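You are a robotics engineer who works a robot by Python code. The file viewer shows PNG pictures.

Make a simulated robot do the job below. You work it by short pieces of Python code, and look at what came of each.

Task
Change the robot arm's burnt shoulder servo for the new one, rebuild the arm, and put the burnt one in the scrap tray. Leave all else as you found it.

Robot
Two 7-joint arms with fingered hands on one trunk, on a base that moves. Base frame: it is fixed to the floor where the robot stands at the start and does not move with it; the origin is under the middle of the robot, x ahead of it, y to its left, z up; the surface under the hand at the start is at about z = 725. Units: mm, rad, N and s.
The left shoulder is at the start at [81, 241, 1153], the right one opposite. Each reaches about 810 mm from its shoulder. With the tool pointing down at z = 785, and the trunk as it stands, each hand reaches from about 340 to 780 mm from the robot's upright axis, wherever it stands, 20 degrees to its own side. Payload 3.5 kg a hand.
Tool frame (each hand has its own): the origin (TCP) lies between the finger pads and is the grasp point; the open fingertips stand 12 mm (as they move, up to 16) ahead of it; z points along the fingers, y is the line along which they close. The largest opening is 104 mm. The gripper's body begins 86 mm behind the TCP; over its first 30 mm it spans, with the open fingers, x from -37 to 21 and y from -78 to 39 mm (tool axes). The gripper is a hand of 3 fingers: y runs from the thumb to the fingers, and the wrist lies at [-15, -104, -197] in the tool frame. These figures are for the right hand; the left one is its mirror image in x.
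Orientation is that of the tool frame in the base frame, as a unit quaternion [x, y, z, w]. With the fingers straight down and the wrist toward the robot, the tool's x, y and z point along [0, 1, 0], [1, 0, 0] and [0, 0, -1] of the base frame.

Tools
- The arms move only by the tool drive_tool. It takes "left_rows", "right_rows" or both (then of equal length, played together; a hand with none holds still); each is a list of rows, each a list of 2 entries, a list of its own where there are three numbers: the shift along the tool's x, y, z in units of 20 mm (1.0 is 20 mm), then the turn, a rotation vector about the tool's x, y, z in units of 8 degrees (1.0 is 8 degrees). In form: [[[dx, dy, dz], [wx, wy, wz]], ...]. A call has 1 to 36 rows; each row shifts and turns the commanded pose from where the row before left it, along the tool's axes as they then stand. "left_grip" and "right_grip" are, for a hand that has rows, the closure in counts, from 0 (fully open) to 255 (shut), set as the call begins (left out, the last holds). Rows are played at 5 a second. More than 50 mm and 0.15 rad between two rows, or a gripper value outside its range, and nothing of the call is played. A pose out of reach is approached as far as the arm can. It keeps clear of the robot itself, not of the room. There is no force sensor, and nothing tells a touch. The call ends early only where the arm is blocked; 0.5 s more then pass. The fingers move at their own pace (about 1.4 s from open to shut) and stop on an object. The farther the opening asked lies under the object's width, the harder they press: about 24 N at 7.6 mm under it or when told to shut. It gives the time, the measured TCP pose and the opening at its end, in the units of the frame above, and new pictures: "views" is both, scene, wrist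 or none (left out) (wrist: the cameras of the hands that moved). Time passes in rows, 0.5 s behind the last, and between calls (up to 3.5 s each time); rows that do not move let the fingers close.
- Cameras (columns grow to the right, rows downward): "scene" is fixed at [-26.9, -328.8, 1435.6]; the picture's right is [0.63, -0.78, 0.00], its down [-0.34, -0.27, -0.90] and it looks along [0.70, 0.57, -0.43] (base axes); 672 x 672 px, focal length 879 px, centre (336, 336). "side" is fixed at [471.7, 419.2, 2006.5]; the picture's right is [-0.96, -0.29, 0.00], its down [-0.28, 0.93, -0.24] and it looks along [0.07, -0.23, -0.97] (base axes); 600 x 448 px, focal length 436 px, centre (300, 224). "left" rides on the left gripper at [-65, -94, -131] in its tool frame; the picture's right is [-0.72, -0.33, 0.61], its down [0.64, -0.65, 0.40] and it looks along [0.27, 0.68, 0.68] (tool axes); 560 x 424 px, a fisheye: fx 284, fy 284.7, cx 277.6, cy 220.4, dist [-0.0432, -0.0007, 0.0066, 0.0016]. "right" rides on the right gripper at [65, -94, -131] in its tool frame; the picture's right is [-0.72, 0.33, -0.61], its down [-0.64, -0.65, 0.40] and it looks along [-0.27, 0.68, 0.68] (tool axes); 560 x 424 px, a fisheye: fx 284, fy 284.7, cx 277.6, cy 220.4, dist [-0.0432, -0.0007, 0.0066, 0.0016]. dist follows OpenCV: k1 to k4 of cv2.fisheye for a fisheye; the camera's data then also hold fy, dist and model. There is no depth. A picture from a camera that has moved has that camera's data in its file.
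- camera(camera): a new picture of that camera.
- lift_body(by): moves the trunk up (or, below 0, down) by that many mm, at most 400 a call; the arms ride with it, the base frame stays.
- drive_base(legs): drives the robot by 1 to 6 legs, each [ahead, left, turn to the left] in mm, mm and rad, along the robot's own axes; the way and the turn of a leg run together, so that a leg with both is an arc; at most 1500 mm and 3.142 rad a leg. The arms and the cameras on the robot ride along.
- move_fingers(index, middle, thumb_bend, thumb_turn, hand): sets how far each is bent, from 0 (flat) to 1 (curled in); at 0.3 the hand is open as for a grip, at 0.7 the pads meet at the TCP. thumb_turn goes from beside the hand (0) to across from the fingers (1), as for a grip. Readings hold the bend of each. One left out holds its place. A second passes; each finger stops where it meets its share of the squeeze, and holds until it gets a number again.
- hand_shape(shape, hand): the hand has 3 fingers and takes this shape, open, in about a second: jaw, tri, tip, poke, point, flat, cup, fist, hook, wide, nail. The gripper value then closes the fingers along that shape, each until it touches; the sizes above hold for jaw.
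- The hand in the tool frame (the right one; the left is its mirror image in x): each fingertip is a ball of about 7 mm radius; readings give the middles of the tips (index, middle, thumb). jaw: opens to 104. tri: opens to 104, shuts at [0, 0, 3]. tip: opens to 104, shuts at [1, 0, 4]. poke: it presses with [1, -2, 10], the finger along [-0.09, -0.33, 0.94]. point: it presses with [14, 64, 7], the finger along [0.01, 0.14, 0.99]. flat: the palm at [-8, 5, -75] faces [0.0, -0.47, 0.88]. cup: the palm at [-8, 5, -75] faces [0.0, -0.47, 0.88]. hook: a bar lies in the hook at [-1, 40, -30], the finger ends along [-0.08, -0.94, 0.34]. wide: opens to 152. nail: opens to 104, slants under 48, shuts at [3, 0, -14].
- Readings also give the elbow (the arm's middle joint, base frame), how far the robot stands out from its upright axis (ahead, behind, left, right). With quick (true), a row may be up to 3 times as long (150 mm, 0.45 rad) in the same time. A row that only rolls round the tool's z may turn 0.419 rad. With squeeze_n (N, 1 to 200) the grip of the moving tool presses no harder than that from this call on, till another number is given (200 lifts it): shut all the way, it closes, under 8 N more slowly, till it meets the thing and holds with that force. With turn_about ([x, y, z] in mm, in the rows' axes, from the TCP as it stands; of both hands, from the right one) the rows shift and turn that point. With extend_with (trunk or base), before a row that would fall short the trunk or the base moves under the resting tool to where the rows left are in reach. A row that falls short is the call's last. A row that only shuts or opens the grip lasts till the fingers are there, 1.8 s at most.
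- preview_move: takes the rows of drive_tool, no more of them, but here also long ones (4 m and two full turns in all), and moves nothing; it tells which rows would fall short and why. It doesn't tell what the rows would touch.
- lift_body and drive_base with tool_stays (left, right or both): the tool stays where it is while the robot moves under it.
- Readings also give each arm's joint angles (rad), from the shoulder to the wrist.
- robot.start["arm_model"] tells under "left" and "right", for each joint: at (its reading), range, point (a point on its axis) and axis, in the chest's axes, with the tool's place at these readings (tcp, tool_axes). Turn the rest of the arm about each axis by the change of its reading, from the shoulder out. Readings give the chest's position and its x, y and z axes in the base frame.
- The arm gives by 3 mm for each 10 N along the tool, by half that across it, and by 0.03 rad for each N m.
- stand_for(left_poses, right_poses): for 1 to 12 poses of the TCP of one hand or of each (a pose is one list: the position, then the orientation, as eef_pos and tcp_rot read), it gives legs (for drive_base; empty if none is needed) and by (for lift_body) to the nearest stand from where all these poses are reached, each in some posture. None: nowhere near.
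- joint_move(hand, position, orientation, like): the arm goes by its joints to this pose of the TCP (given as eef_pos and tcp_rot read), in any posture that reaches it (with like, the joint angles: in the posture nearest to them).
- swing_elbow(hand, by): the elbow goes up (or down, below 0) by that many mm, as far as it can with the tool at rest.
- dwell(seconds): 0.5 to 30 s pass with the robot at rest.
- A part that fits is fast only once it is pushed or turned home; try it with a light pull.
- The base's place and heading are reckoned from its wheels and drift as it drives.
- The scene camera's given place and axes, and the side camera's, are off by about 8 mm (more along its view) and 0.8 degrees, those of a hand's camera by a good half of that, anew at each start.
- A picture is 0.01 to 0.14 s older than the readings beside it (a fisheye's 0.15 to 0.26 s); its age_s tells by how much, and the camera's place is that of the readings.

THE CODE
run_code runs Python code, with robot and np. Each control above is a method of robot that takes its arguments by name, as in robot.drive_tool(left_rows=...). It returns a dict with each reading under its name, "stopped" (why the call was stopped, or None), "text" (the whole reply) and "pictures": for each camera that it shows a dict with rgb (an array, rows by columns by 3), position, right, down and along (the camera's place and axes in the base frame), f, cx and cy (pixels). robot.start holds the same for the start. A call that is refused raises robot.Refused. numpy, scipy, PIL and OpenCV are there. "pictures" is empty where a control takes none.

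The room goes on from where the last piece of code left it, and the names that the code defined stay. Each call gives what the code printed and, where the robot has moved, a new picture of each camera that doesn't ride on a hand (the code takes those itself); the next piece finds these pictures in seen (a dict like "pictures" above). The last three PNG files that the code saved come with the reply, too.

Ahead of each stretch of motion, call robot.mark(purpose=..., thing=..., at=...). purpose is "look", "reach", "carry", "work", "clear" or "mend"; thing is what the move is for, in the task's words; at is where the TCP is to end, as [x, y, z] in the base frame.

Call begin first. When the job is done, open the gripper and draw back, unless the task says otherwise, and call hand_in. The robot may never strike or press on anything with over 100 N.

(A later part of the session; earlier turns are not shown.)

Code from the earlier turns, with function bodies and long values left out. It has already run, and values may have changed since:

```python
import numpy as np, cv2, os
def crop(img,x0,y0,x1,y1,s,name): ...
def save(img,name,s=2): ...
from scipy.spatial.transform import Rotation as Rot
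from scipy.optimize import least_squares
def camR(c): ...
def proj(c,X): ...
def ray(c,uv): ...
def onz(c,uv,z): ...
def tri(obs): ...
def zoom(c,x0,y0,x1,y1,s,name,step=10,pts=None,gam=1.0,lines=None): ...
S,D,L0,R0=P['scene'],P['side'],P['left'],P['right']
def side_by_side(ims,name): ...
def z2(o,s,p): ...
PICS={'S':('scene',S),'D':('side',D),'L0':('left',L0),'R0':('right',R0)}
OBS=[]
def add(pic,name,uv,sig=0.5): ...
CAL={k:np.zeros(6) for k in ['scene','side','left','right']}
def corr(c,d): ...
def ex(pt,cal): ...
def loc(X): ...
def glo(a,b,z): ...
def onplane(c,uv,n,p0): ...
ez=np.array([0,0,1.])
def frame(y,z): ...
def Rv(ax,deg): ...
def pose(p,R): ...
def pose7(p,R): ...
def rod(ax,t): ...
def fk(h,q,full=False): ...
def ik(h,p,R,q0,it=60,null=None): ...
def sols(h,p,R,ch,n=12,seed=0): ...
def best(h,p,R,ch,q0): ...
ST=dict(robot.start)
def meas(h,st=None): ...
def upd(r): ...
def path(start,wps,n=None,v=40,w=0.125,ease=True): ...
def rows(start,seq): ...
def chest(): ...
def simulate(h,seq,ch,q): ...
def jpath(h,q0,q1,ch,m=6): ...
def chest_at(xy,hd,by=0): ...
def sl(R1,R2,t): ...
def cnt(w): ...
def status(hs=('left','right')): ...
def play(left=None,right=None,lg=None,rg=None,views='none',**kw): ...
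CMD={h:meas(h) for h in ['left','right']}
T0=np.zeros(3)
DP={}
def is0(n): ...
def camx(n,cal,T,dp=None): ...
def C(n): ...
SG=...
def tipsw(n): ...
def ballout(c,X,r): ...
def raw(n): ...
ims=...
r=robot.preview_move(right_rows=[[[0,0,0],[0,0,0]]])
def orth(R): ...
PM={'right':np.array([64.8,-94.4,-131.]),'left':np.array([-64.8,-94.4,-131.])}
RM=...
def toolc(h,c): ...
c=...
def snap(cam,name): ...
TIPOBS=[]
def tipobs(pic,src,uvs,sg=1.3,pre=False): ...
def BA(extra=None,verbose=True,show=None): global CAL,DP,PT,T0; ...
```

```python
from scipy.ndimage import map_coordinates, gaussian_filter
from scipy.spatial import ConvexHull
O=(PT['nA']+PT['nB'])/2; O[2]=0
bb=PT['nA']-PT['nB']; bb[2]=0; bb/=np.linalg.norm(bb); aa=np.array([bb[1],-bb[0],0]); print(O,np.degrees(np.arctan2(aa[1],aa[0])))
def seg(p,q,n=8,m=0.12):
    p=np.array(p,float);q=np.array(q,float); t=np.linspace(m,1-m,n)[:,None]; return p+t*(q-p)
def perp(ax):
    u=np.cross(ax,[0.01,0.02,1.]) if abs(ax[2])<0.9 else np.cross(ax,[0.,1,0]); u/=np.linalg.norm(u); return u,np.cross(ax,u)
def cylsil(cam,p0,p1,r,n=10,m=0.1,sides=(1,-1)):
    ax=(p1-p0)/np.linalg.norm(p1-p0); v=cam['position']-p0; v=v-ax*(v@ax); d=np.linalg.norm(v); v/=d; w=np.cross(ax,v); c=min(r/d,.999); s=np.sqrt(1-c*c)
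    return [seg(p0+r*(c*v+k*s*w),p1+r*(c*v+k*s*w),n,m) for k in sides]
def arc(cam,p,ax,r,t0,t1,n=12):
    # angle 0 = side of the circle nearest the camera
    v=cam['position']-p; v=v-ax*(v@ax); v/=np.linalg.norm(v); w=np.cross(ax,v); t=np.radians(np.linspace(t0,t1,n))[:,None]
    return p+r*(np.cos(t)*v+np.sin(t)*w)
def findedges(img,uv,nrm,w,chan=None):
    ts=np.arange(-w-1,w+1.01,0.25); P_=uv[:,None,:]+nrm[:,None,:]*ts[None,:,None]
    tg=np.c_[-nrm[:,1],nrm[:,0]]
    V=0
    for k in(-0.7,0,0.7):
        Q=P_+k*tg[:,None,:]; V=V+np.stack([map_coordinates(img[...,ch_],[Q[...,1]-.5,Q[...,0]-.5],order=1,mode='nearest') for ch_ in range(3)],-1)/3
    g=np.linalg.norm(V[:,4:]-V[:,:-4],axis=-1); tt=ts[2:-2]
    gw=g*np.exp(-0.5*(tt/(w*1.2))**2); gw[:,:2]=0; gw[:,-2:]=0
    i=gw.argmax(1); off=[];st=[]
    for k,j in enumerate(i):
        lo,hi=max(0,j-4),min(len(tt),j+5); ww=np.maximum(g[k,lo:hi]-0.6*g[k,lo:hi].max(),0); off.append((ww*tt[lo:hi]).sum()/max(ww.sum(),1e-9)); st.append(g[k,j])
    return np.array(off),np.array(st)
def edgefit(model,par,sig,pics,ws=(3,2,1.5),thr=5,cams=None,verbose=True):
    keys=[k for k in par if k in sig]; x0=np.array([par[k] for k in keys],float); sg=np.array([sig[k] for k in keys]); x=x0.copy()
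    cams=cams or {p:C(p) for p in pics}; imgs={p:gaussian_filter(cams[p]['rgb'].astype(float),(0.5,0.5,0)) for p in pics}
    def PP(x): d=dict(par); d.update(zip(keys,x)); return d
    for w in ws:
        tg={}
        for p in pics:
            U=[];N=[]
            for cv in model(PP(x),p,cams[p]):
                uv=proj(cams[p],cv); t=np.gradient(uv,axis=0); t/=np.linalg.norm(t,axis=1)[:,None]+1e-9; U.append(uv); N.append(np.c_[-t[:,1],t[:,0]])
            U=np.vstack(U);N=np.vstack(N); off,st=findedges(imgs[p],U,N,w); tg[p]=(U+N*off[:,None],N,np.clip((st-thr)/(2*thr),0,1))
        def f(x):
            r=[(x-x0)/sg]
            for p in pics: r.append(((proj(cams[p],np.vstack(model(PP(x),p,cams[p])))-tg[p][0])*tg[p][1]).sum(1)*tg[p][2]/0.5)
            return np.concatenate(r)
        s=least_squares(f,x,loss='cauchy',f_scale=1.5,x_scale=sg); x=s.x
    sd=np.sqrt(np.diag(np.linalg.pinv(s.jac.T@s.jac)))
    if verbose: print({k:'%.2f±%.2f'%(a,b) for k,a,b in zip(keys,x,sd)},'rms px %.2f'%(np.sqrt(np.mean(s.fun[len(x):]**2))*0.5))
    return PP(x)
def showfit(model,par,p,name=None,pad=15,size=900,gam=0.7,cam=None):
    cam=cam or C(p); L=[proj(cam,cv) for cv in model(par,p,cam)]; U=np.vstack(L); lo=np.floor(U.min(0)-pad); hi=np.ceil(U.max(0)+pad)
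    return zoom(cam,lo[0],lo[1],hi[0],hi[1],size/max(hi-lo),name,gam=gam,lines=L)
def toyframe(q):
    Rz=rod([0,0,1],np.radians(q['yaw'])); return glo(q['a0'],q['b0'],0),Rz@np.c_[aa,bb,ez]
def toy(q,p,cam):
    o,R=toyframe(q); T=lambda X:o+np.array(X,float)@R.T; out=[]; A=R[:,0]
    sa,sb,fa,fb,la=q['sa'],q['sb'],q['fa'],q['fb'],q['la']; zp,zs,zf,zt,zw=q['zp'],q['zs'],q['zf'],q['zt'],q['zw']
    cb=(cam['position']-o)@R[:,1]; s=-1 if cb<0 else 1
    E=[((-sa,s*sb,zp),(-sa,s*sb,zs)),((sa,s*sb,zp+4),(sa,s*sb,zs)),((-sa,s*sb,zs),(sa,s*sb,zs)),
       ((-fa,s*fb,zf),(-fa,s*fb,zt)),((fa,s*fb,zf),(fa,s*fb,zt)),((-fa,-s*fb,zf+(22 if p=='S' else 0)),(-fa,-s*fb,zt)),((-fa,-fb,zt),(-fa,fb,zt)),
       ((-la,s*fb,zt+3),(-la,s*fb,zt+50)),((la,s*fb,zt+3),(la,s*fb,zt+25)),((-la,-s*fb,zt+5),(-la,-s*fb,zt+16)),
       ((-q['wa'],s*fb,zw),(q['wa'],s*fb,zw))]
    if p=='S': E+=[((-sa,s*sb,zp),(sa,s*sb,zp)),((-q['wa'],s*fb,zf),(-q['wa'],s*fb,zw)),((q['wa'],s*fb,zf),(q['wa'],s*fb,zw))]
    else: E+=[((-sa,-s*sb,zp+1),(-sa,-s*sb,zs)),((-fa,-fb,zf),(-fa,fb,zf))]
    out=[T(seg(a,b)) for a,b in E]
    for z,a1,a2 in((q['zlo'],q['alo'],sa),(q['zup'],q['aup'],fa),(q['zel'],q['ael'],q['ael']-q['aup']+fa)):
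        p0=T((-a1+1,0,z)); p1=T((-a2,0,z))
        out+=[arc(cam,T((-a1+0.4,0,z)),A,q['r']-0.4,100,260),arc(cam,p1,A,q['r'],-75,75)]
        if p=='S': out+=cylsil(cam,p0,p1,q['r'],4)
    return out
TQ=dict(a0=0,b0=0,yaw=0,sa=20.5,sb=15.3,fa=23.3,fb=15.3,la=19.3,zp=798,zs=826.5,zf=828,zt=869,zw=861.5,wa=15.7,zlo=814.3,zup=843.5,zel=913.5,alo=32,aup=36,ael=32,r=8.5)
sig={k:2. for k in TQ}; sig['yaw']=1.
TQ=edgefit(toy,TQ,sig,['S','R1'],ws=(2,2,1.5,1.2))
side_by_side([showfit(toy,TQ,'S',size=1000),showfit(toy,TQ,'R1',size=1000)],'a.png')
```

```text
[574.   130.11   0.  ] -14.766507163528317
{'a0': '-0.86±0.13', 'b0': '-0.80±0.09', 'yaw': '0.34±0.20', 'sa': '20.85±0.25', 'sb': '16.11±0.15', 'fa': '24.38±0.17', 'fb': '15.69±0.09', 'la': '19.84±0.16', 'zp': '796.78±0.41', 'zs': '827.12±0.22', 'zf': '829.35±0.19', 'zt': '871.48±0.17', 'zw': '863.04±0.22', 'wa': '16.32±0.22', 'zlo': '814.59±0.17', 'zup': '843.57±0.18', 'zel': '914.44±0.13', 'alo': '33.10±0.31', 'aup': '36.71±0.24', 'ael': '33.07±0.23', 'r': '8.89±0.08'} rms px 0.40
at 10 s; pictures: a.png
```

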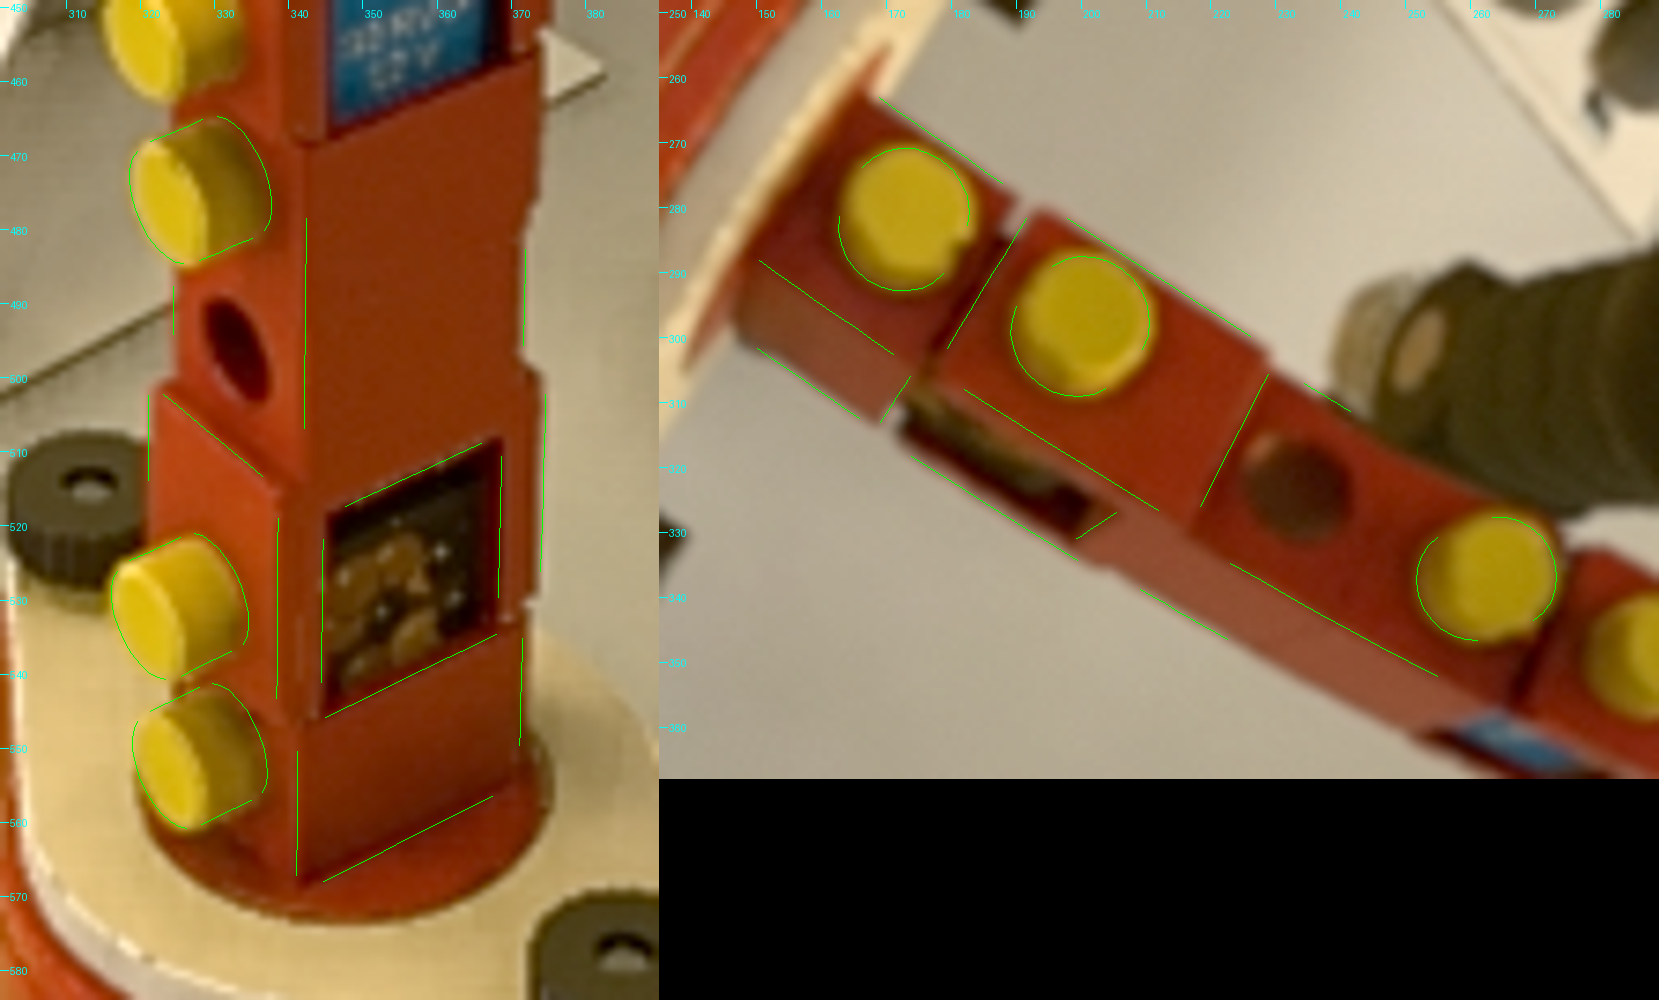

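```python
o,R=toyframe(TQ); O=o.copy(); aa=R[:,0].copy(); bb=R[:,1].copy(); TQ.update(a0=0,b0=0,yaw=0)
print(O,np.degrees(np.arctan2(aa[1],aa[0])))
Rpin=frame(bb,aa)
for h,n in (('left','L1'),('right','R1')): CMD[h]=PICS[n][1]['tool']
RH=Rv(aa,10)@frame(aa,-bb)
RU=Rv(ez,2)@Rv(bb,2)@Rpin
sL=path(CMD['left'],[(glo(-40,330,1050),sl(CMD['left'][1],RH,0.62)),(glo(-3,130,915),RH),(glo(0,55,902),RH)])
sR=path(CMD['right'],[(glo(-62,0.5,842),RU)],n=8)
sR=[CMD['right']]*(len(sL)-len(sR))+sR
simulate('left',sL,chest(),ST['left_joint angles'])
pv=robot.preview_move(left_rows=rows(CMD['left'],sL),right_rows=rows(CMD['right'],sR))['text']; print(pv)
```

```text
[572.96 129.55   0.  ] -14.429982671536411
0 [ -54.  569. 1289.] [ 1.9   1.21 -1.16  1.92  1.48 -1.65  0.7 ] e0 el [-366.  667. 1328.] wr [-159.  562. 1486.]
1 [ -55.  550. 1266.] [ 1.83  1.25 -1.15  2.    1.51 -1.56  0.76] e0 el [-375.  670. 1318.] wr [-162.  559. 1462.]
2 [ -55.  523. 1236.] [ 1.74  1.29 -1.15  2.08  1.53 -1.43  0.84] e0 el [-386.  672. 1306.] wr [-164.  553. 1428.]
3 [ -54.  497. 1206.] [ 1.64  1.33 -1.16  2.16  1.53 -1.29  0.91] e0 el [-395.  674. 1295.] wr [-166.  547. 1394.]
4 [ -53.  469. 1177.] [ 1.54  1.35 -1.18  2.22  1.5  -1.15  0.98] e0 el [-400.  674. 1286.] wr [-166.  539. 1358.]
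5 [ -52.  442. 1150.] [ 1.43  1.35 -1.2   2.26  1.45 -1.    1.04] e0 el [-401.  674. 1275.] wr [-166.  530. 1321.]
6 [ -50.  413. 1123.] [ 1.32  1.33 -1.22  2.29  1.37 -0.85  1.11] e0 el [-397.  673. 1263.] wr [-164.  519. 1283.]
7 [ -47.  384. 1096.] [ 1.21  1.29 -1.25  2.29  1.27 -0.72  1.18] e0 el [-388.  671. 1247.] wr [-162.  507. 1244.]
8 [ -44.  355. 1071.] [ 1.1   1.23 -1.27  2.27  1.15 -0.59  1.25] e0 el [-377.  666. 1226.] wr [-158.  493. 1205.]
9 [ -39.  326. 1046.] [ 0.98  1.15 -1.27  2.23  1.04 -0.49  1.31] e0 el [-365.  658. 1199.] wr [-153.  477. 1165.]
10 [ -34.  296. 1021.] [ 0.87  1.04 -1.26  2.16  0.93 -0.4   1.35] e0 el [-352.  644. 1168.] wr [-147.  458. 1125.]
11 [-28. 265. 995.] [ 0.77  0.93 -1.25  2.06  0.87 -0.31  1.34] e0 el [-342.  624. 1135.] wr [-140.  437. 1083.]
12 [-22. 233. 970.] [ 0.71  0.81 -1.28  1.94  0.87 -0.2   1.3 ] e0 el [-330.  601. 1107.] wr [-132.  414. 1042.]
13 [-15. 201. 947.] [ 0.71  0.7  -1.36  1.79  0.91 -0.05  1.25] e0 el [-312.  577. 1088.] wr [-124.  388. 1003.]
14 [ -9. 167. 929.] [ 0.75  0.58 -1.49  1.64  0.94  0.12  1.26] e0 el [-288.  551. 1077.] wr [-116.  360.  967.]
15 [ -3. 132. 916.] [ 0.77  0.45 -1.58  1.48  0.92  0.27  1.33] e0 el [-267.  519. 1066.] wr [-108.  329.  936.]
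16 [ -0.  95. 907.] [ 0.72  0.34 -1.54  1.39  0.91  0.25  1.29] e0 el [-263.  487. 1050.] wr [-105.  292.  926.]
17 [ -0.  65. 903.] [ 0.68  0.25 -1.5   1.34  0.89  0.22  1.25] e0 el [-263.  461. 1039.] wr [-105.  262.  922.]
18 [ -0.  55. 902.] [ 0.66  0.22 -1.48  1.32  0.88  0.21  1.24] e0 el [-264.  452. 1036.] wr [-104.  252.  921.]
every row is in reach
left fingertips at the last pose, as now bent (base frame): [[642.0, 165.0, 908.0], [643.0, 167.0, 891.0], [529.0, 196.0, 903.0]]
right fingertips at the last pose, as now bent (base frame): [[522.0, 167.0, 837.0], [523.0, 167.0, 854.0], [512.0, 121.0, 843.0]]
at 10 s; pictures: scene, side
```

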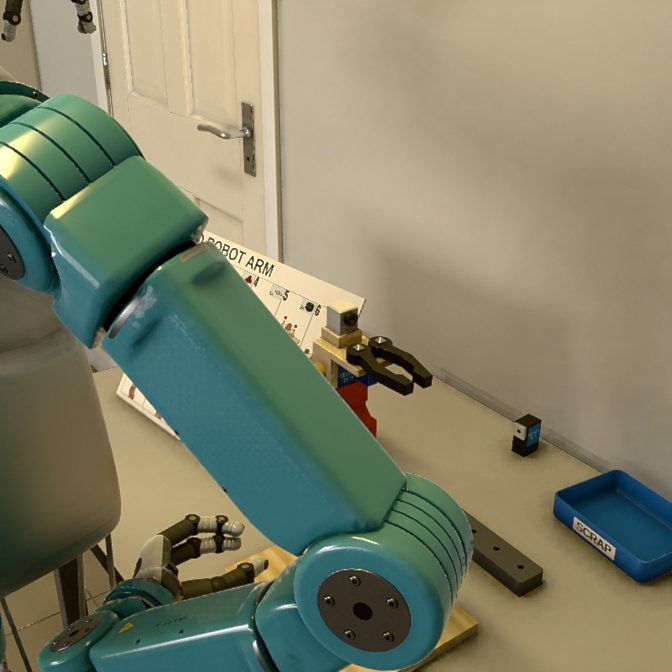

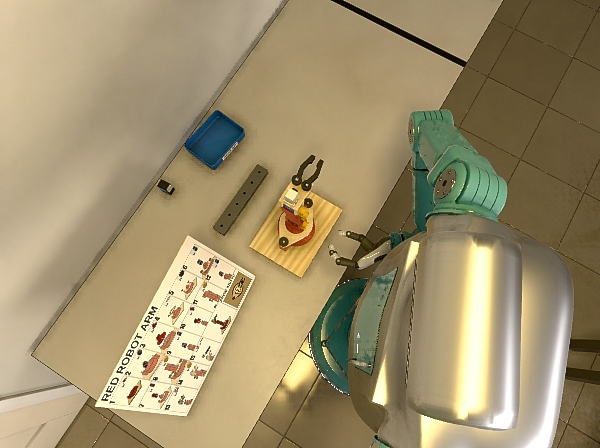

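```python
robot.mark(purpose="reach",thing="upper arm link and upper shoulder pin",at=list(map(float,glo(0,-4.5,891))))
r=play(left=sL,right=sR,lg=cnt(62),rg=cnt(25))
c=snap('right','R2'); zoom(c,0,0,560,424,2.4,'a.png',step=20,gam=0.8,lines=[proj(C('R2'),cv) for cv in toy(TQ,'R2',C('R2'))])
c=snap('left','L2'); zoom(c,0,0,560,424,2.4,'b.png',step=20,gam=0.8,lines=[proj(C('L2'),cv) for cv in toy(TQ,'L2',C('L2'))])
```

```text
t 13.9 stopped None
left loc [ -0.57  57.73 904.1 ] err(loc) [-0.57  2.73  2.1 ] rot err deg [ 0.35 -0.08 -0.28] w 61.9 tips [[-5.5, 37.4, 4.4], [10.6, 36.9, 3.9], [-0.5, -38.2, 2.8]] q [0.616, 0.23, -1.405, 1.346, 0.663, 0.152, 1.403] el [-273.  450. 1028.]
right loc [-60.57   0.37 840.7 ] err(loc) [ 1.43 -0.13 -1.3 ] rot err deg [ 0.29  0.17 -0.25] w 22.4 tips [[6.5, 18.6, 3.9], [-10.7, 19.1, 4.1], [-0.6, -19.7, 3.4]] q [0.48, 0.838, -2.011, 1.726, -1.595, -1.407, 0.782] el [-172. -274. 1075.]
R2 tool(cam) [-62.91   2.01 840.17] minus cmd [-0.91  1.51 -1.83] rot [ 0.12  0.21 -0.12] minus reading [-2.35  1.64 -0.53]
L2 tool(cam) [ -1.46  56.93 904.27] minus cmd [-1.46  1.93  2.27] rot [ 0.15 -0.09 -0.2 ] minus reading [-0.89 -0.8   0.17]
at 14 s; pictures: scene, side, a.png, b.png
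```

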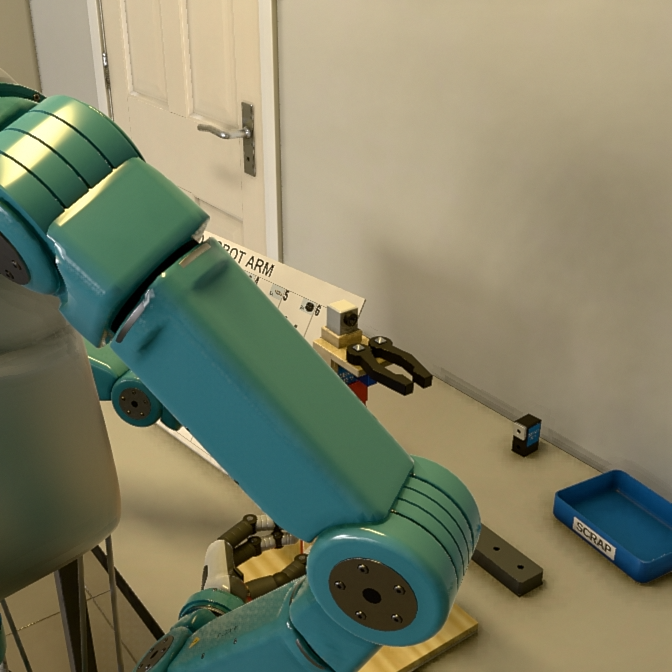

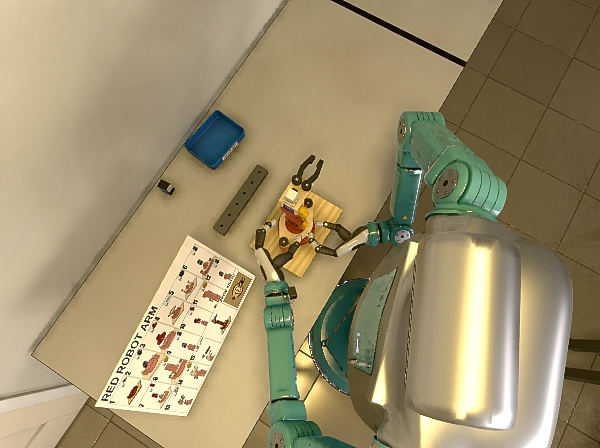

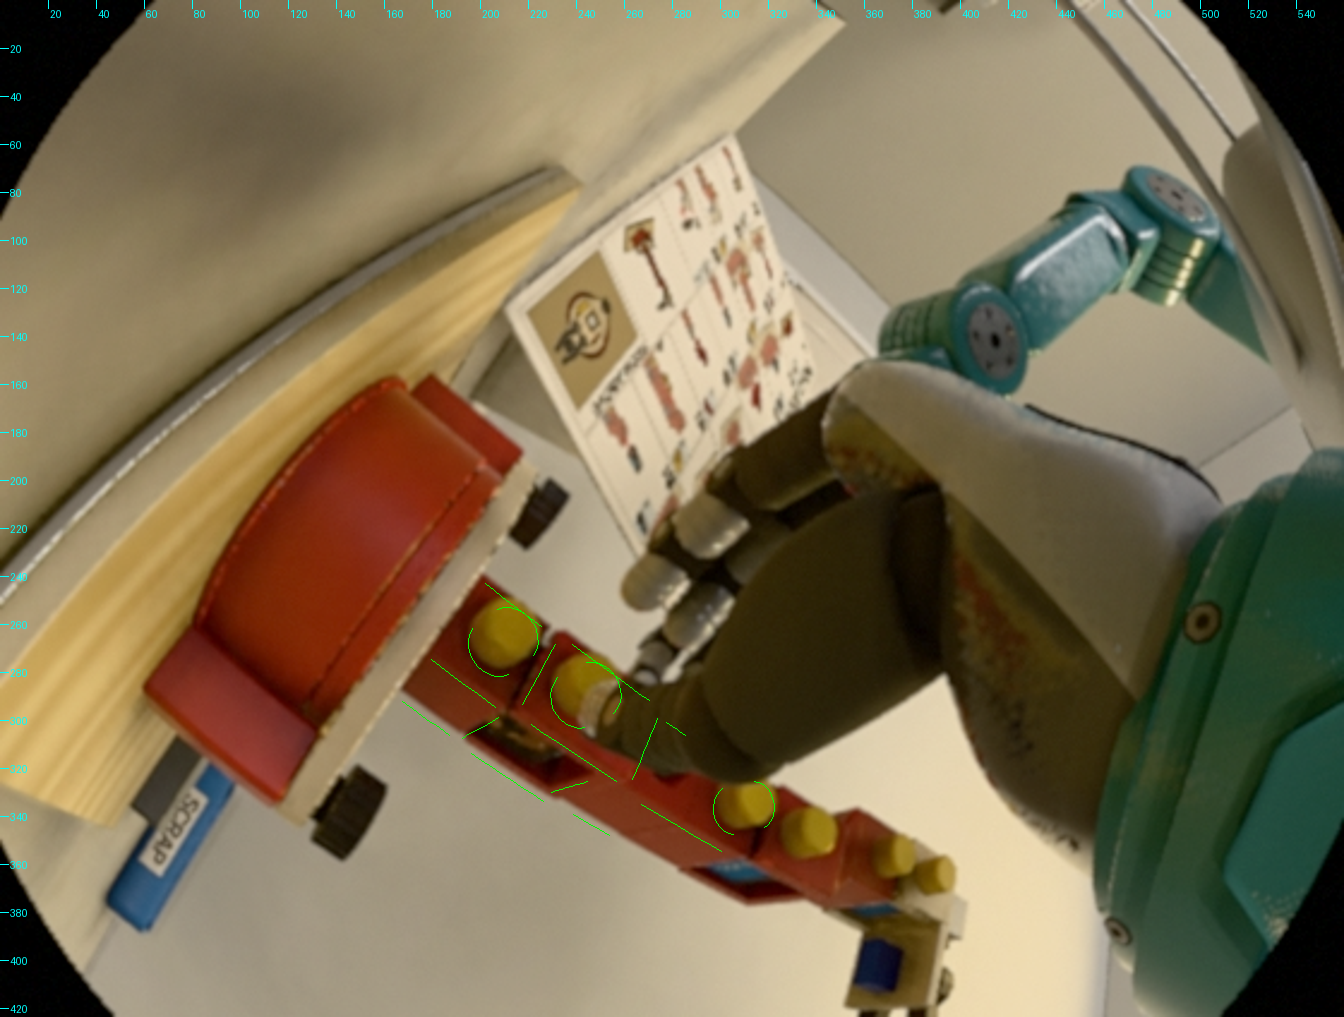

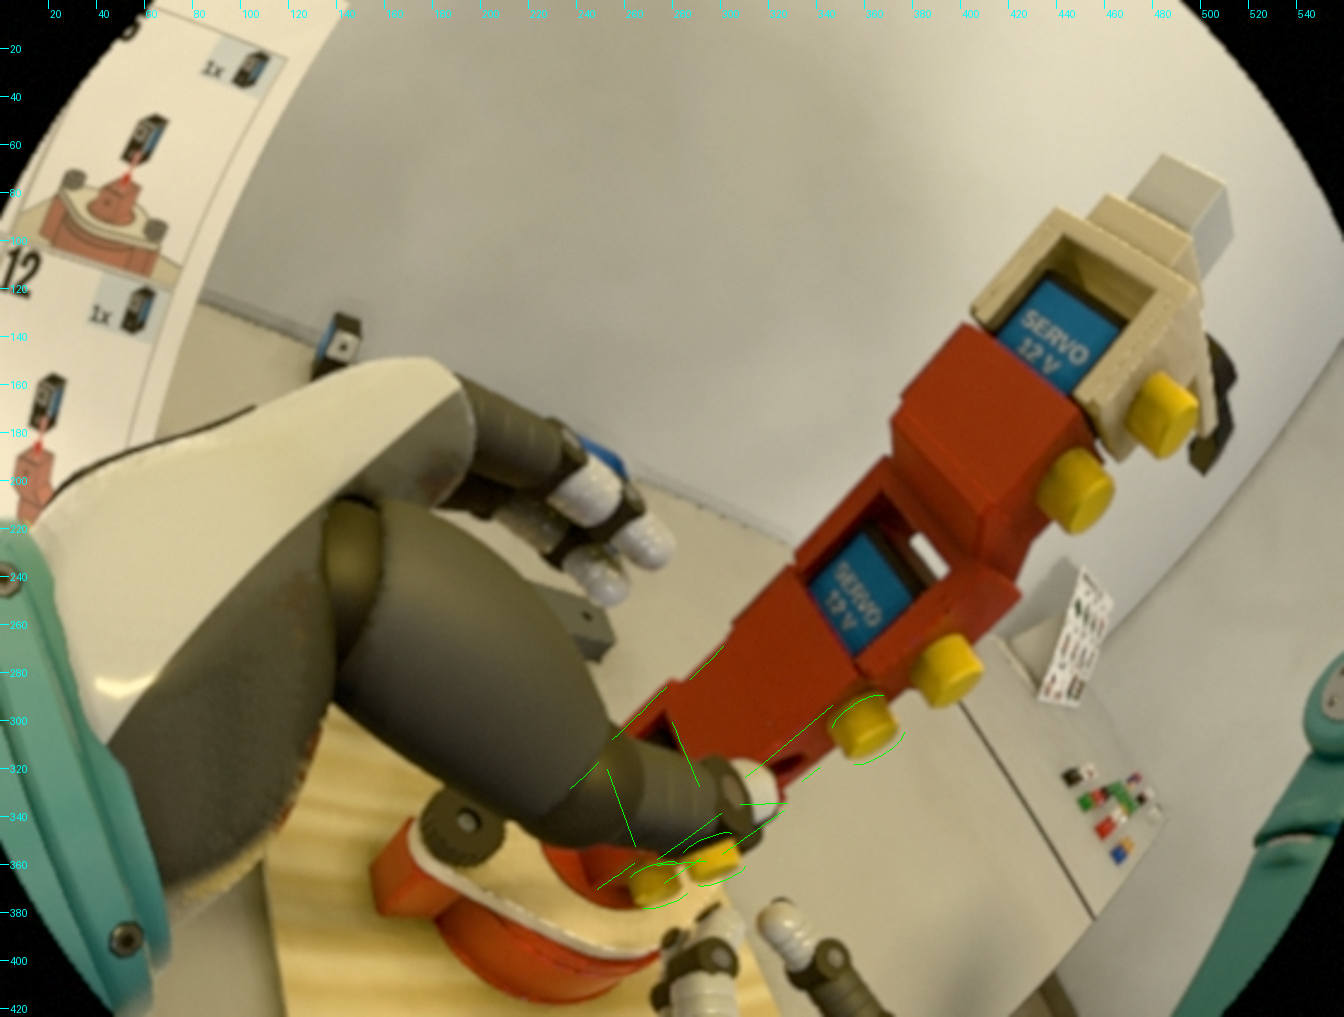

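```python
from scipy.sparse import lil_matrix
B0=np.c_[aa,bb,ez]; O0=O.copy()
def W(a,b,z): return O0+B0@np.array([a,b,z],float)
RZ=lambda d: rod([0,0,1],np.radians(d))
AX=np.array([[0,0,1.],[1,0,0],[0,1,0]])  # local z -> a
def box(o,R,lo,hi): lo=np.array(lo,float);hi=np.array(hi,float); return ('box',o+R@((lo+hi)/2),R,(hi-lo)/2)
def cylz(o,R,x,y,z0,z1,r): return ('cyl',o+R@np.array([x,y,(z0+z1)/2]),R,np.array([r,r,(z1-z0)/2]))
def cyla(o,R,a0,a1,y,z,r): return ('cyl',o+R@np.array([(a0+a1)/2,y,z]),R@AX,np.array([r,r,(a1-a0)/2]))
Q=dict(a0=0,b0=0,yaw=0,sa=20.85,sb=16.1,fa=24.4,fb=15.7,la=19.8,zp=796.8,zs=827.1,zf=829.35,zt=871.5,zw=863,wa=16.3,zlo=814.6,zup=843.6,zel=914.4,r=8.9,hl=12.2,
       ba=0,bb=0,byaw=-0.3,bha=90,bhb=120,zb=739.7,bt=12,hr=47,zh=790.5,nb=66,nr=13,nz0=799,nz1=812,pa=10,pb=78,
       ra=190.5,rb=8.5,ryaw=-1.6,rha=17.5,rhb=120,rz=745.4,wb=10,zwl=1010,zwu=1039,de=100,
       va=405,vb=97.5,vyaw=3,vha=15,vhb=12,vh=52)
SQ={k:2. for k in Q}; SQ.update(yaw=1,byaw=1,ryaw=1,vyaw=5,va=5,vb=5,vh=5,hr=3,pb=4,wb=4,zwl=5,zwu=5)
def prims(q,st):
    P_={}
    o=W(q['a0'],q['b0'],0); R=B0@RZ(q['yaw']); ob=W(q['a0']+q['ba'],q['b0']+q['bb'],0); Rb=B0@RZ(q['byaw'])
    P_['board']=box(ob,Rb,(-q['bha'],-q['bhb'],q['zb']-q['bt']),(q['bha'],q['bhb'],q['zb']))
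    P_['_hous']=cylz(o,Rb,0,0,q['zb'],q['zp']-0.3,q['hr'])
    P_['_plate']=box(o,Rb,(-22,-70,q['zh']),(22,70,q['zp']-0.3))
    for s,n in((1,'A'),(-1,'B')):
        P_['post'+n]=box(o,Rb,(-q['pa'],min(s*30,s*q['pb']),q['zb']),(q['pa'],max(s*30,s*q['pb']),q['zh']))
        P_['nut'+n]=cylz(o,Rb,0,s*q['nb'],q['nz0'],q['nz1'],q['nr'])
    P_['sock']=box(o,R,(-q['sa'],-q['sb'],q['zp']),(q['sa'],q['sb'],q['zs']))
    if st.get('lo',1)==1: P_['lo']=cyla(o,R,-q['sa']-q['hl'],-q['sa'],0,q['zlo'],q['r'])
    if st.get('up',1)==1: P_['up']=cyla(o,R,-q['fa']-q['hl'],-q['fa'],0,q['zup'],q['r'])
    if st.get('servo',1)==1: P_['_servo']=box(o,R,(-15,-12,q['zs']),(15,12,q['zup']+10))
    if st.get('top',1)==1: P_.update(topprims(q,o,R))
    orr=W(q['ra'],q['rb'],0); Rr=B0@RZ(q['ryaw'])
    P_['rack']=box(orr,Rr,(-q['rha'],-q['rhb'],q['zb']-q['bt']),(q['rha'],q['rhb'],q['rz']))
    if st.get('new',1)==1:
        zt=q['zb']-q['bt']; P_['new']=box(W(q['va'],q['vb'],0),B0@RZ(q['vyaw']),(-q['vha'],-q['vhb'],zt),(q['vha'],q['vhb'],zt+q['vh']))
    if 'extra' in st: P_.update(st['extra'](q))
    return P_
def topprims(q,o,R):
    P_={}; de=q['de']
    for d,t in((0,''),(de,'2')):
        P_['chN'+t]=box(o,R,(-q['fa'],-q['fb'],q['zf']+d),(-q['wa'],q['fb'],q['zt']+d))
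        P_['chF'+t]=box(o,R,(q['wa'],-q['fb'],q['zf']+d),(q['fa'],q['fb'],q['zt']+d))
    P_['link']=box(o,R,(-q['la'],-q['fb'],q['zw']),(q['la'],q['fb'],q['zs']+de))
    P_['_link2']=box(o,R,(-q['la'],-q['fb'],q['zw']+de),(q['la'],q['fb']+10,1050))
    P_['_servo2']=box(o,R,(-15,-12,q['zs']+de),(15,12,q['zup']+10+de))
    P_['elo']=cyla(o,R,-q['sa']-q['hl'],-q['sa'],0,q['zel'],q['r'])
    P_['eup']=cyla(o,R,-q['fa']-q['hl'],-q['fa'],0,q['zup']+de,q['r'])
    P_['wlo']=cyla(o,R,-q['sa']-q['hl'],-q['sa'],q['wb'],q['zwl'],q['r'])
    P_['wup']=cyla(o,R,-q['fa']-q['hl'],-q['fa'],q['wb'],q['zwu'],q['r'])
    return P_
def handcaps(h,tool,tips):
    p,R=tool; m=1 if h=='right' else -1; T=lambda v:p+R@np.array(v,float); out=[]
    for i,t in enumerate(tips):
        t=np.array(t)
        if i<2:
            bx=m*(13 if i==0 else -16); k=(t[1]-23)/36
            J=[t,(t[0]*.8+bx*.2,t[1]+8-11*k,-13),(t[0]*.5+bx*.5,t[1]*.6+24,-41),(bx,24,-85)]; rr=[9,12,13]
        else: J=[t,(0,t[1]-8+6*(-t[1]-24)/35,-14),(0,t[1]*.5-32,-45),(0,-42,-85)]; rr=[10,13,21]
        out+=[(T(J[k]),T(J[k+1]),rr[k]) for k in range(3)]
    out+=[(T((-8*m,15,-90)),T((-8*m,-60,-140)),33),(T((-15*m,-60,-140)),T((-15*m,-104,-197)),45)]
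    return out
def occluded(cp,X,P_,caps,eps=0.6):
    d=X-cp; L=np.linalg.norm(d,axis=1); d=d/L[:,None]; occ=np.zeros(len(X),bool)
    for n,(ty,c,R,h) in P_.items():
        o=(cp-c)@R; dd=d@R; h=np.maximum(h-0.15,0.05); dd=np.where(np.abs(dd)<1e-9,1e-9,dd)
        t1=(-h-o)/dd; t2=(h-o)/dd; tn=np.minimum(t1,t2); tf=np.maximum(t1,t2)
        if ty=='box': a=tn.max(1); b=tf.min(1)
        else:
            A=dd[:,0]**2+dd[:,1]**2; Bq=o[0]*dd[:,0]+o[1]*dd[:,1]; D_=Bq**2-A*(o[0]**2+o[1]**2-h[0]**2); sq=np.sqrt(np.maximum(D_,0))
            a=np.maximum((-Bq-sq)/A,tn[:,2]); b=np.where(D_>0,np.minimum((-Bq+sq)/A,tf[:,2]),-1)
        occ|=(a<b)&(a<L-eps*0.2)&(b>0)
    for p0,p1,r in caps:
        for t in np.linspace(0,1,max(2,int(np.linalg.norm(p1-p0)/r*2.5))):
            v=p0+t*(p1-p0)-cp; s=d@v; occ|=(s>0)&(s<L+r*0.5)&(v@v-s*s<r*r)
    return occ
def samples(cam,P_,caps,only=None,step=2.5):
    K=[];U=[];TG=[]; names=list(P_); cp=cam['position']
    for k,n in enumerate(names):
        if n[0]=='_' or (only and n not in only): continue
        ty,c,R,h=P_[n]; sc=cam['f']/np.linalg.norm(c-cp); o=(cp-c)@R
        def addl(u0,ax):
            m=int(min(16,2*h[ax]*sc/step)); 
            if m<1: return
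            e=min(.6,1.5/sc/h[ax]); u=np.tile(u0,(m,1)).astype(float); u[:,ax]=np.linspace(-1+e,1-e,m) if m>1 else 0; t=np.zeros((m,3)); t[:,ax]=1; K.extend([k]*m); U.append(u); TG.append(t)
        if ty=='box':
            for ax in range(3):
                for s1 in(-1,1):
                    for s2 in(-1,1):
                        u=np.zeros(3); u[(ax+1)%3]=s1; u[(ax+2)%3]=s2; addl(u,ax)
        else:
            m=int(np.clip(2*np.pi*h[0]*sc/step,8,28)); t=np.linspace(0,2*np.pi,m,endpoint=False)
            for s in(-1,1):
                keep=np.ones(m,bool)
                if s*o[2]>h[2]: keep=(np.cos(t)*o[0]+np.sin(t)*o[1])<h[0]   # inner rim of the facing cap is rounded: skip
                K.extend([k]*keep.sum()); U.append(np.c_[np.cos(t),np.sin(t),np.full(m,s)][keep]); TG.append(np.c_[-np.sin(t),np.cos(t),np.zeros(m)][keep])
            dd=np.hypot(o[0],o[1])
            if dd>h[0]:
                for s in(-1,1):
                    an=np.arctan2(o[1],o[0])+s*np.arccos(h[0]/dd); addl(np.array([np.cos(an),np.sin(an),0]),2)
    K=np.array(K);U=np.vstack(U);TG=np.vstack(TG); X=place(P_,K,U)
    Rs=np.array([P_[n][2] for n in names]); X2=X+0.3*np.einsum('nij,nj->ni',Rs[K],TG)
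    uv=proj(cam,X); t=proj(cam,X2)-uv; tl=np.linalg.norm(t,axis=1); t/=tl[:,None]+1e-12; H,Wd=cam['rgb'].shape[:2]
    ok=~occluded(cp,X,P_,caps)&(uv[:,0]>4)&(uv[:,0]<Wd-4)&(uv[:,1]>4)&(uv[:,1]<H-4)&((X-cp)@cam['along']>0)&(tl>0.3*0.2*cam['f']/np.linalg.norm(X-cp,axis=1))
    if cam.get('model')=='fisheye': ok&=np.hypot(uv[:,0]-cam['cx'],uv[:,1]-cam['cy'])<295
    return K[ok],U[ok],uv[ok],np.c_[-t[:,1],t[:,0]][ok]
def place(P_,K,U):
    v=list(P_.values()); c=np.array([p[1] for p in v]); R=np.array([p[2] for p in v]); h=np.array([p[3] for p in v])
    return c[K]+np.einsum('nij,nj->ni',R[K],h[K]*U)
STATE={n:{} for n in PICS}; CAPS={n:[] for n in PICS}
for n in ['R0','R1','R2','L0','L1','L2']:
    h,c=PICS[n]; CAPS[n]=handcaps(h,c['tool'],c['tips'])
CAPS['L2']+=CAPS['R2'][:11]
def view(n,name=None,roi=None,size=1000,gam=0.75,q=None,cam=None,only=None,pts=None):
    cam=cam or C(n); K,U,uv,N=samples(cam,prims(q or Q,STATE[n]),CAPS[n],only=only,step=1.5)
    if roi is None: roi=np.r_[np.floor(uv.min(0)-10),np.ceil(uv.max(0)+10)]
    roi=[int(round(v)) for v in roi]; s=size/max(roi[2]-roi[0],roi[3]-roi[1]); T_=np.c_[-N[:,1],N[:,0]]*min(0.5,3/s)
    return zoom(cam,*roi,s,name,gam=gam,lines=[[a-t,a+t] for a,t in zip(uv,T_)],step=10 if s>4 else 20,pts=pts)
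view('S','a.png',roi=(215,340,560,672),size=1300); view('R1','b.png',roi=(0,110,380,400),size=1300); view('L2','c.png',roi=(100,110,520,424),size=1300)
```

```text
at 14 s; pictures: a.png, b.png, c.png
```

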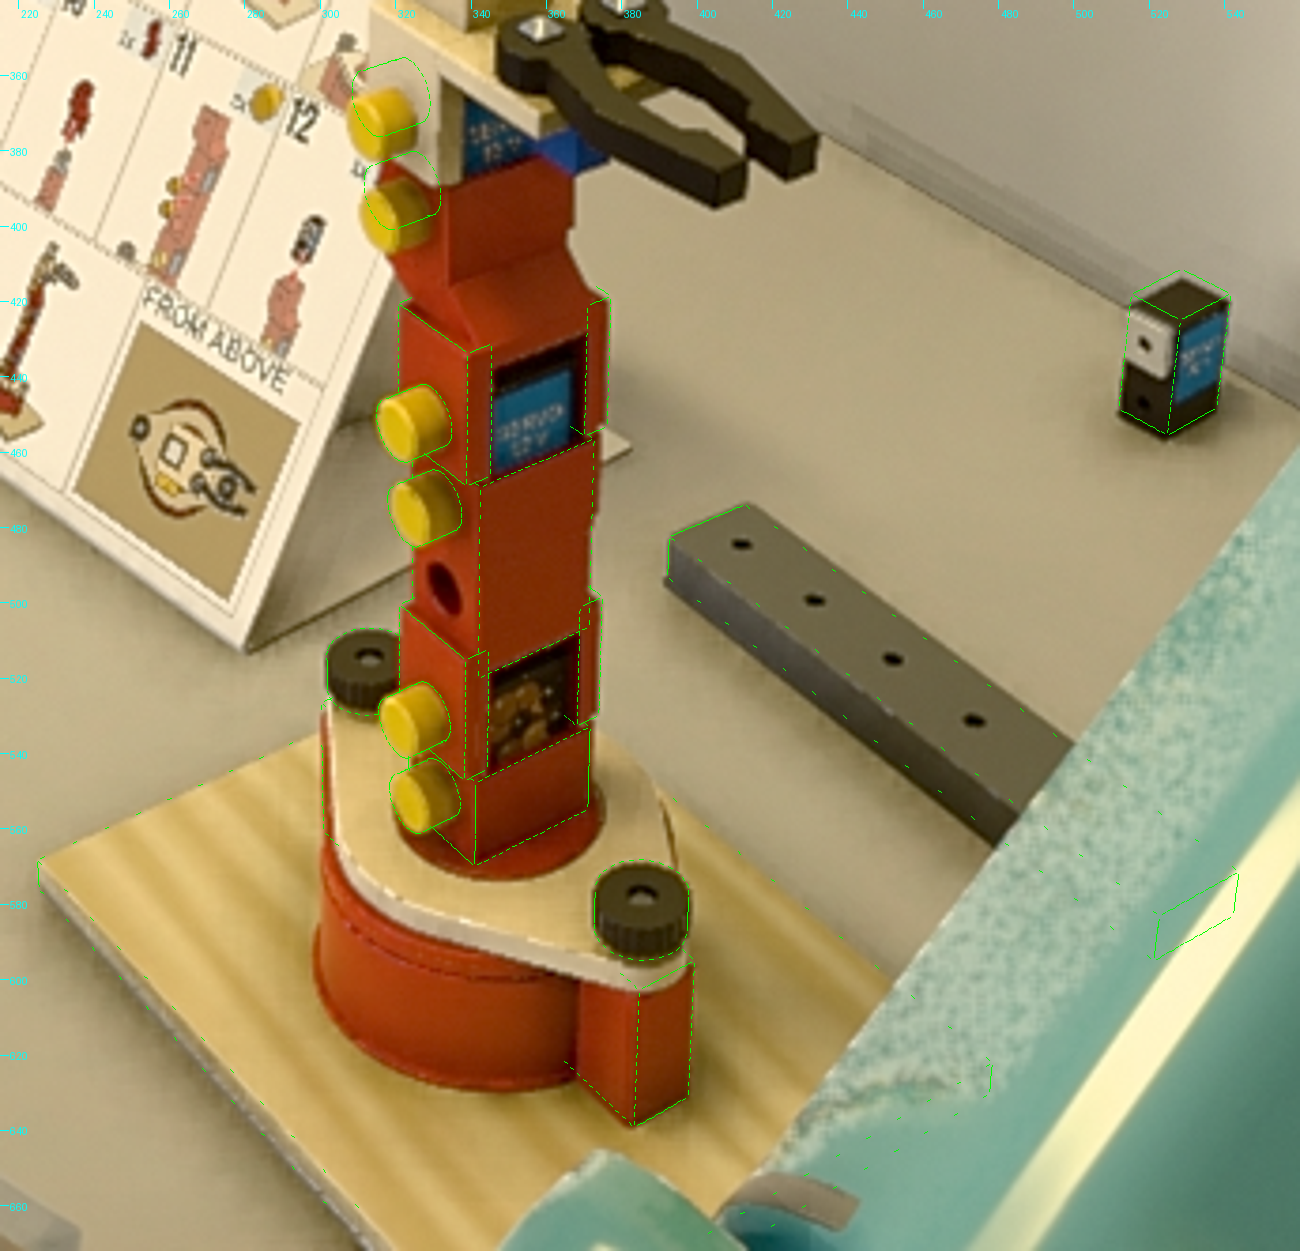

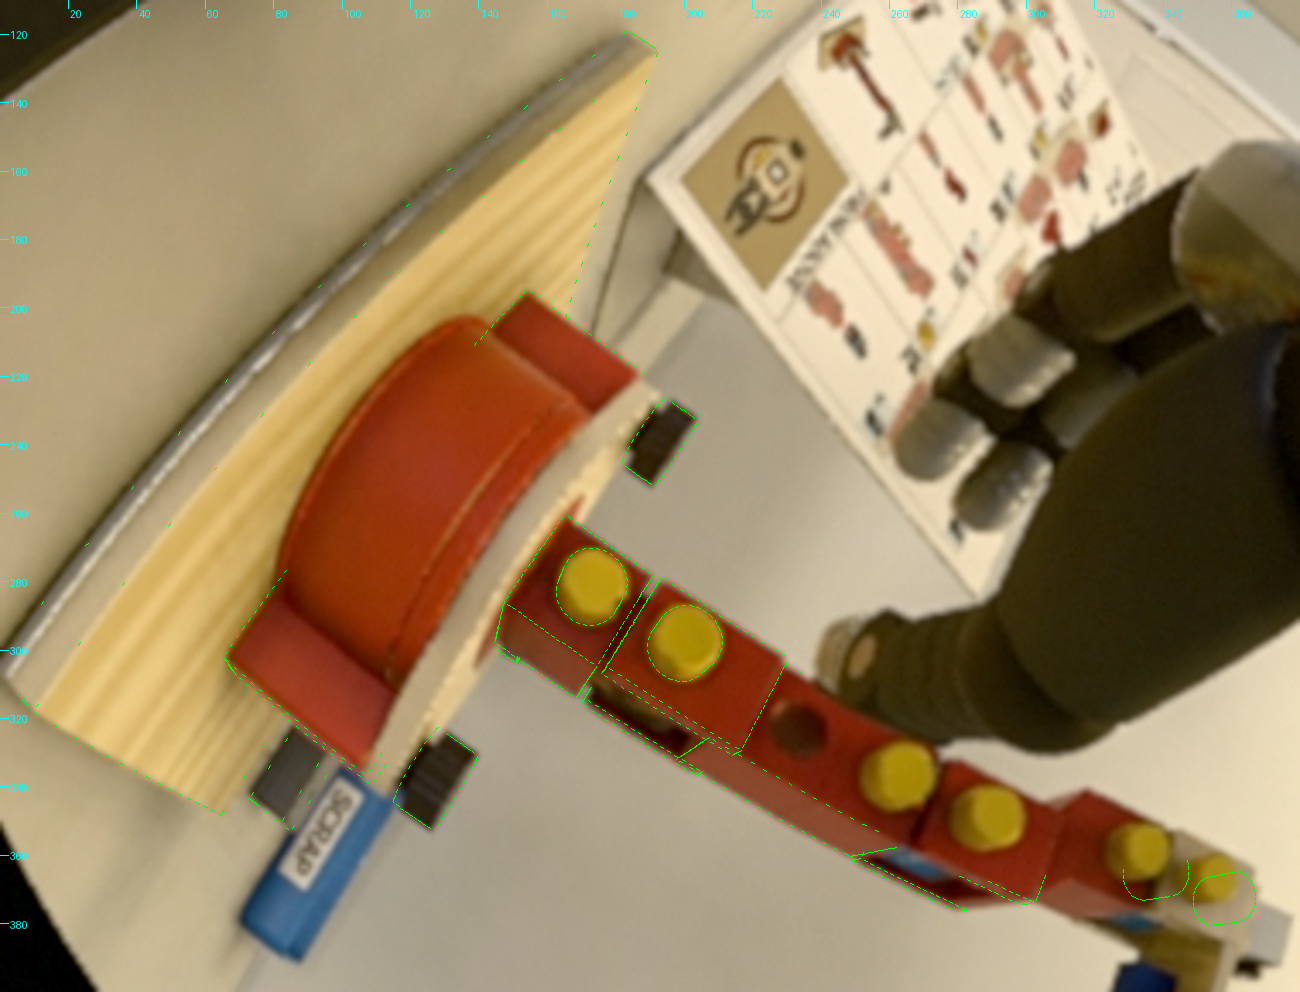

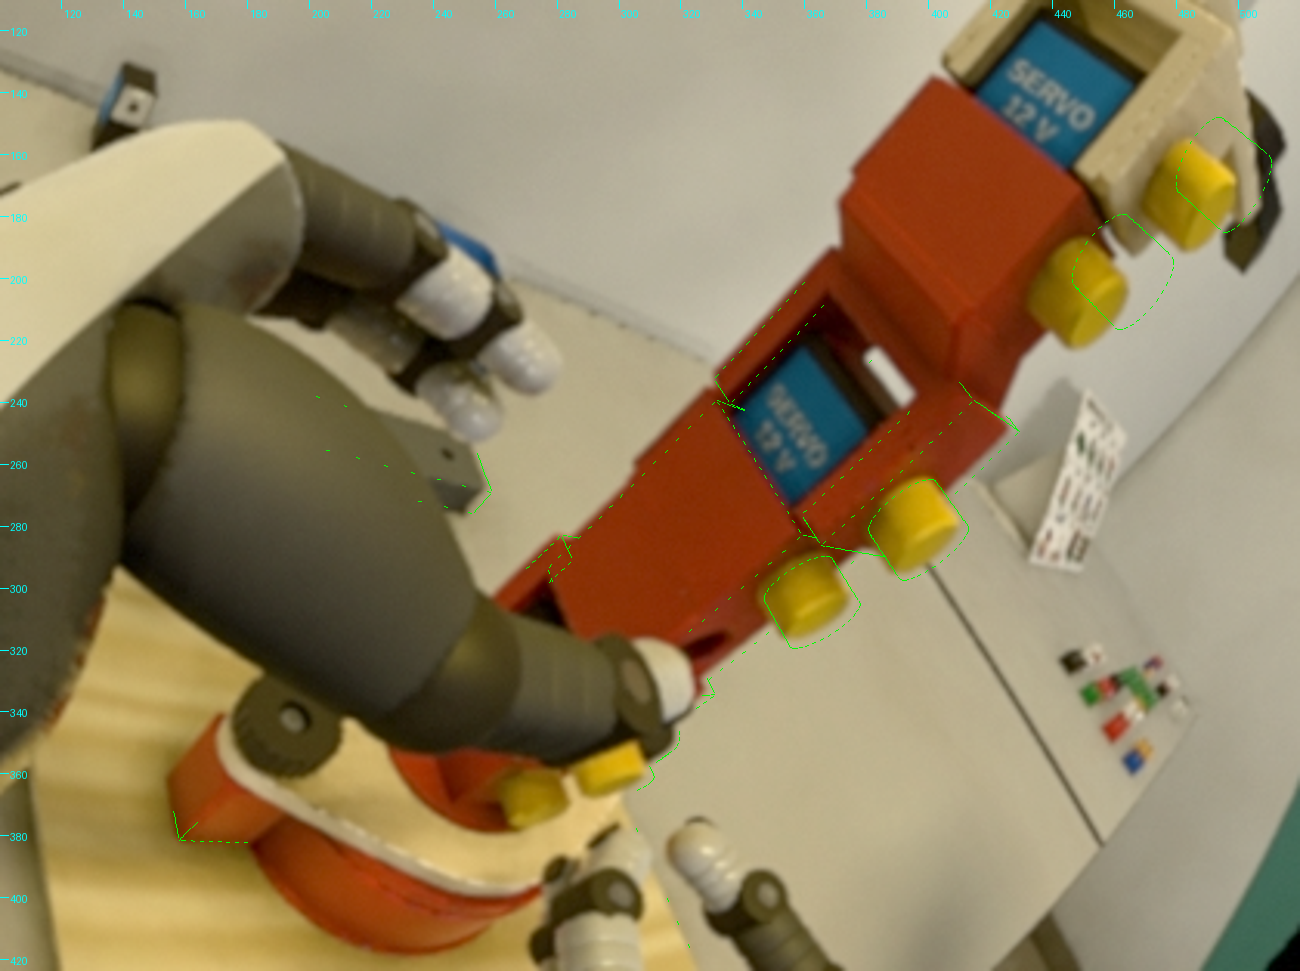

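```python
def handcaps(h,tool,tips):
    p,R=tool; m=1 if h=='right' else -1; T=lambda v:p+R@np.array(v,float); out=[]
    for i,t in enumerate(tips):
        t=np.array(t)
        if i<2:
            bx=m*(13 if i==0 else -14); k=(t[1]-23)/36
            J=[t,(t[0]*.8+bx*.2,t[1]+8-9*k,-13),(t[0]*.5+bx*.5,t[1]*.65+19,-40),(bx,18,-80)]; rr=[8,11,12]
        else: J=[t,(0,t[1]-7+4*(-t[1]-24)/35,-14),(0,t[1]*.7-21,-40),(-6*m,t[1]*.2-22,-78)]; rr=[8.5,11,15]
        out+=[(T(J[k]),T(J[k+1]),rr[k]) for k in range(3)]
    out+=[(T((-3*m,10,-92)),T((-8*m,-50,-140)),25),(T((-15*m,-60,-140)),T((-15*m,-104,-197)),40)]
    return out
def capmask(cam,caps):
    H,Wd=cam['rgb'].shape[:2]; m=np.zeros((H,Wd),np.uint8)
    for p0,p1,r in caps:
        for t in np.linspace(0,1,12):
            X=p0+t*(p1-p0)
            if (X-cam['position'])@cam['along']>0 and np.linalg.norm(X-cam['position'])>r*1.2: cv2.fillPoly(m,[np.round(ballout(cam,X,r)).astype(np.int32)],1)
    return m
ims=[]
for n in ['R2','L2']:
    h,c=PICS[n]; m=capmask(C(n),handcaps(h,c['tool'],c['tips'])); im=c['rgb'].copy(); e=m-cv2.erode(m,np.ones((3,3))); im[e>0]=(0,255,0); ims.append(zoom(im,0,100,560,424,1.5,None,step=50))
side_by_side(ims,'a.png')
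```

```text
at 14 s; pictures: a.png
```

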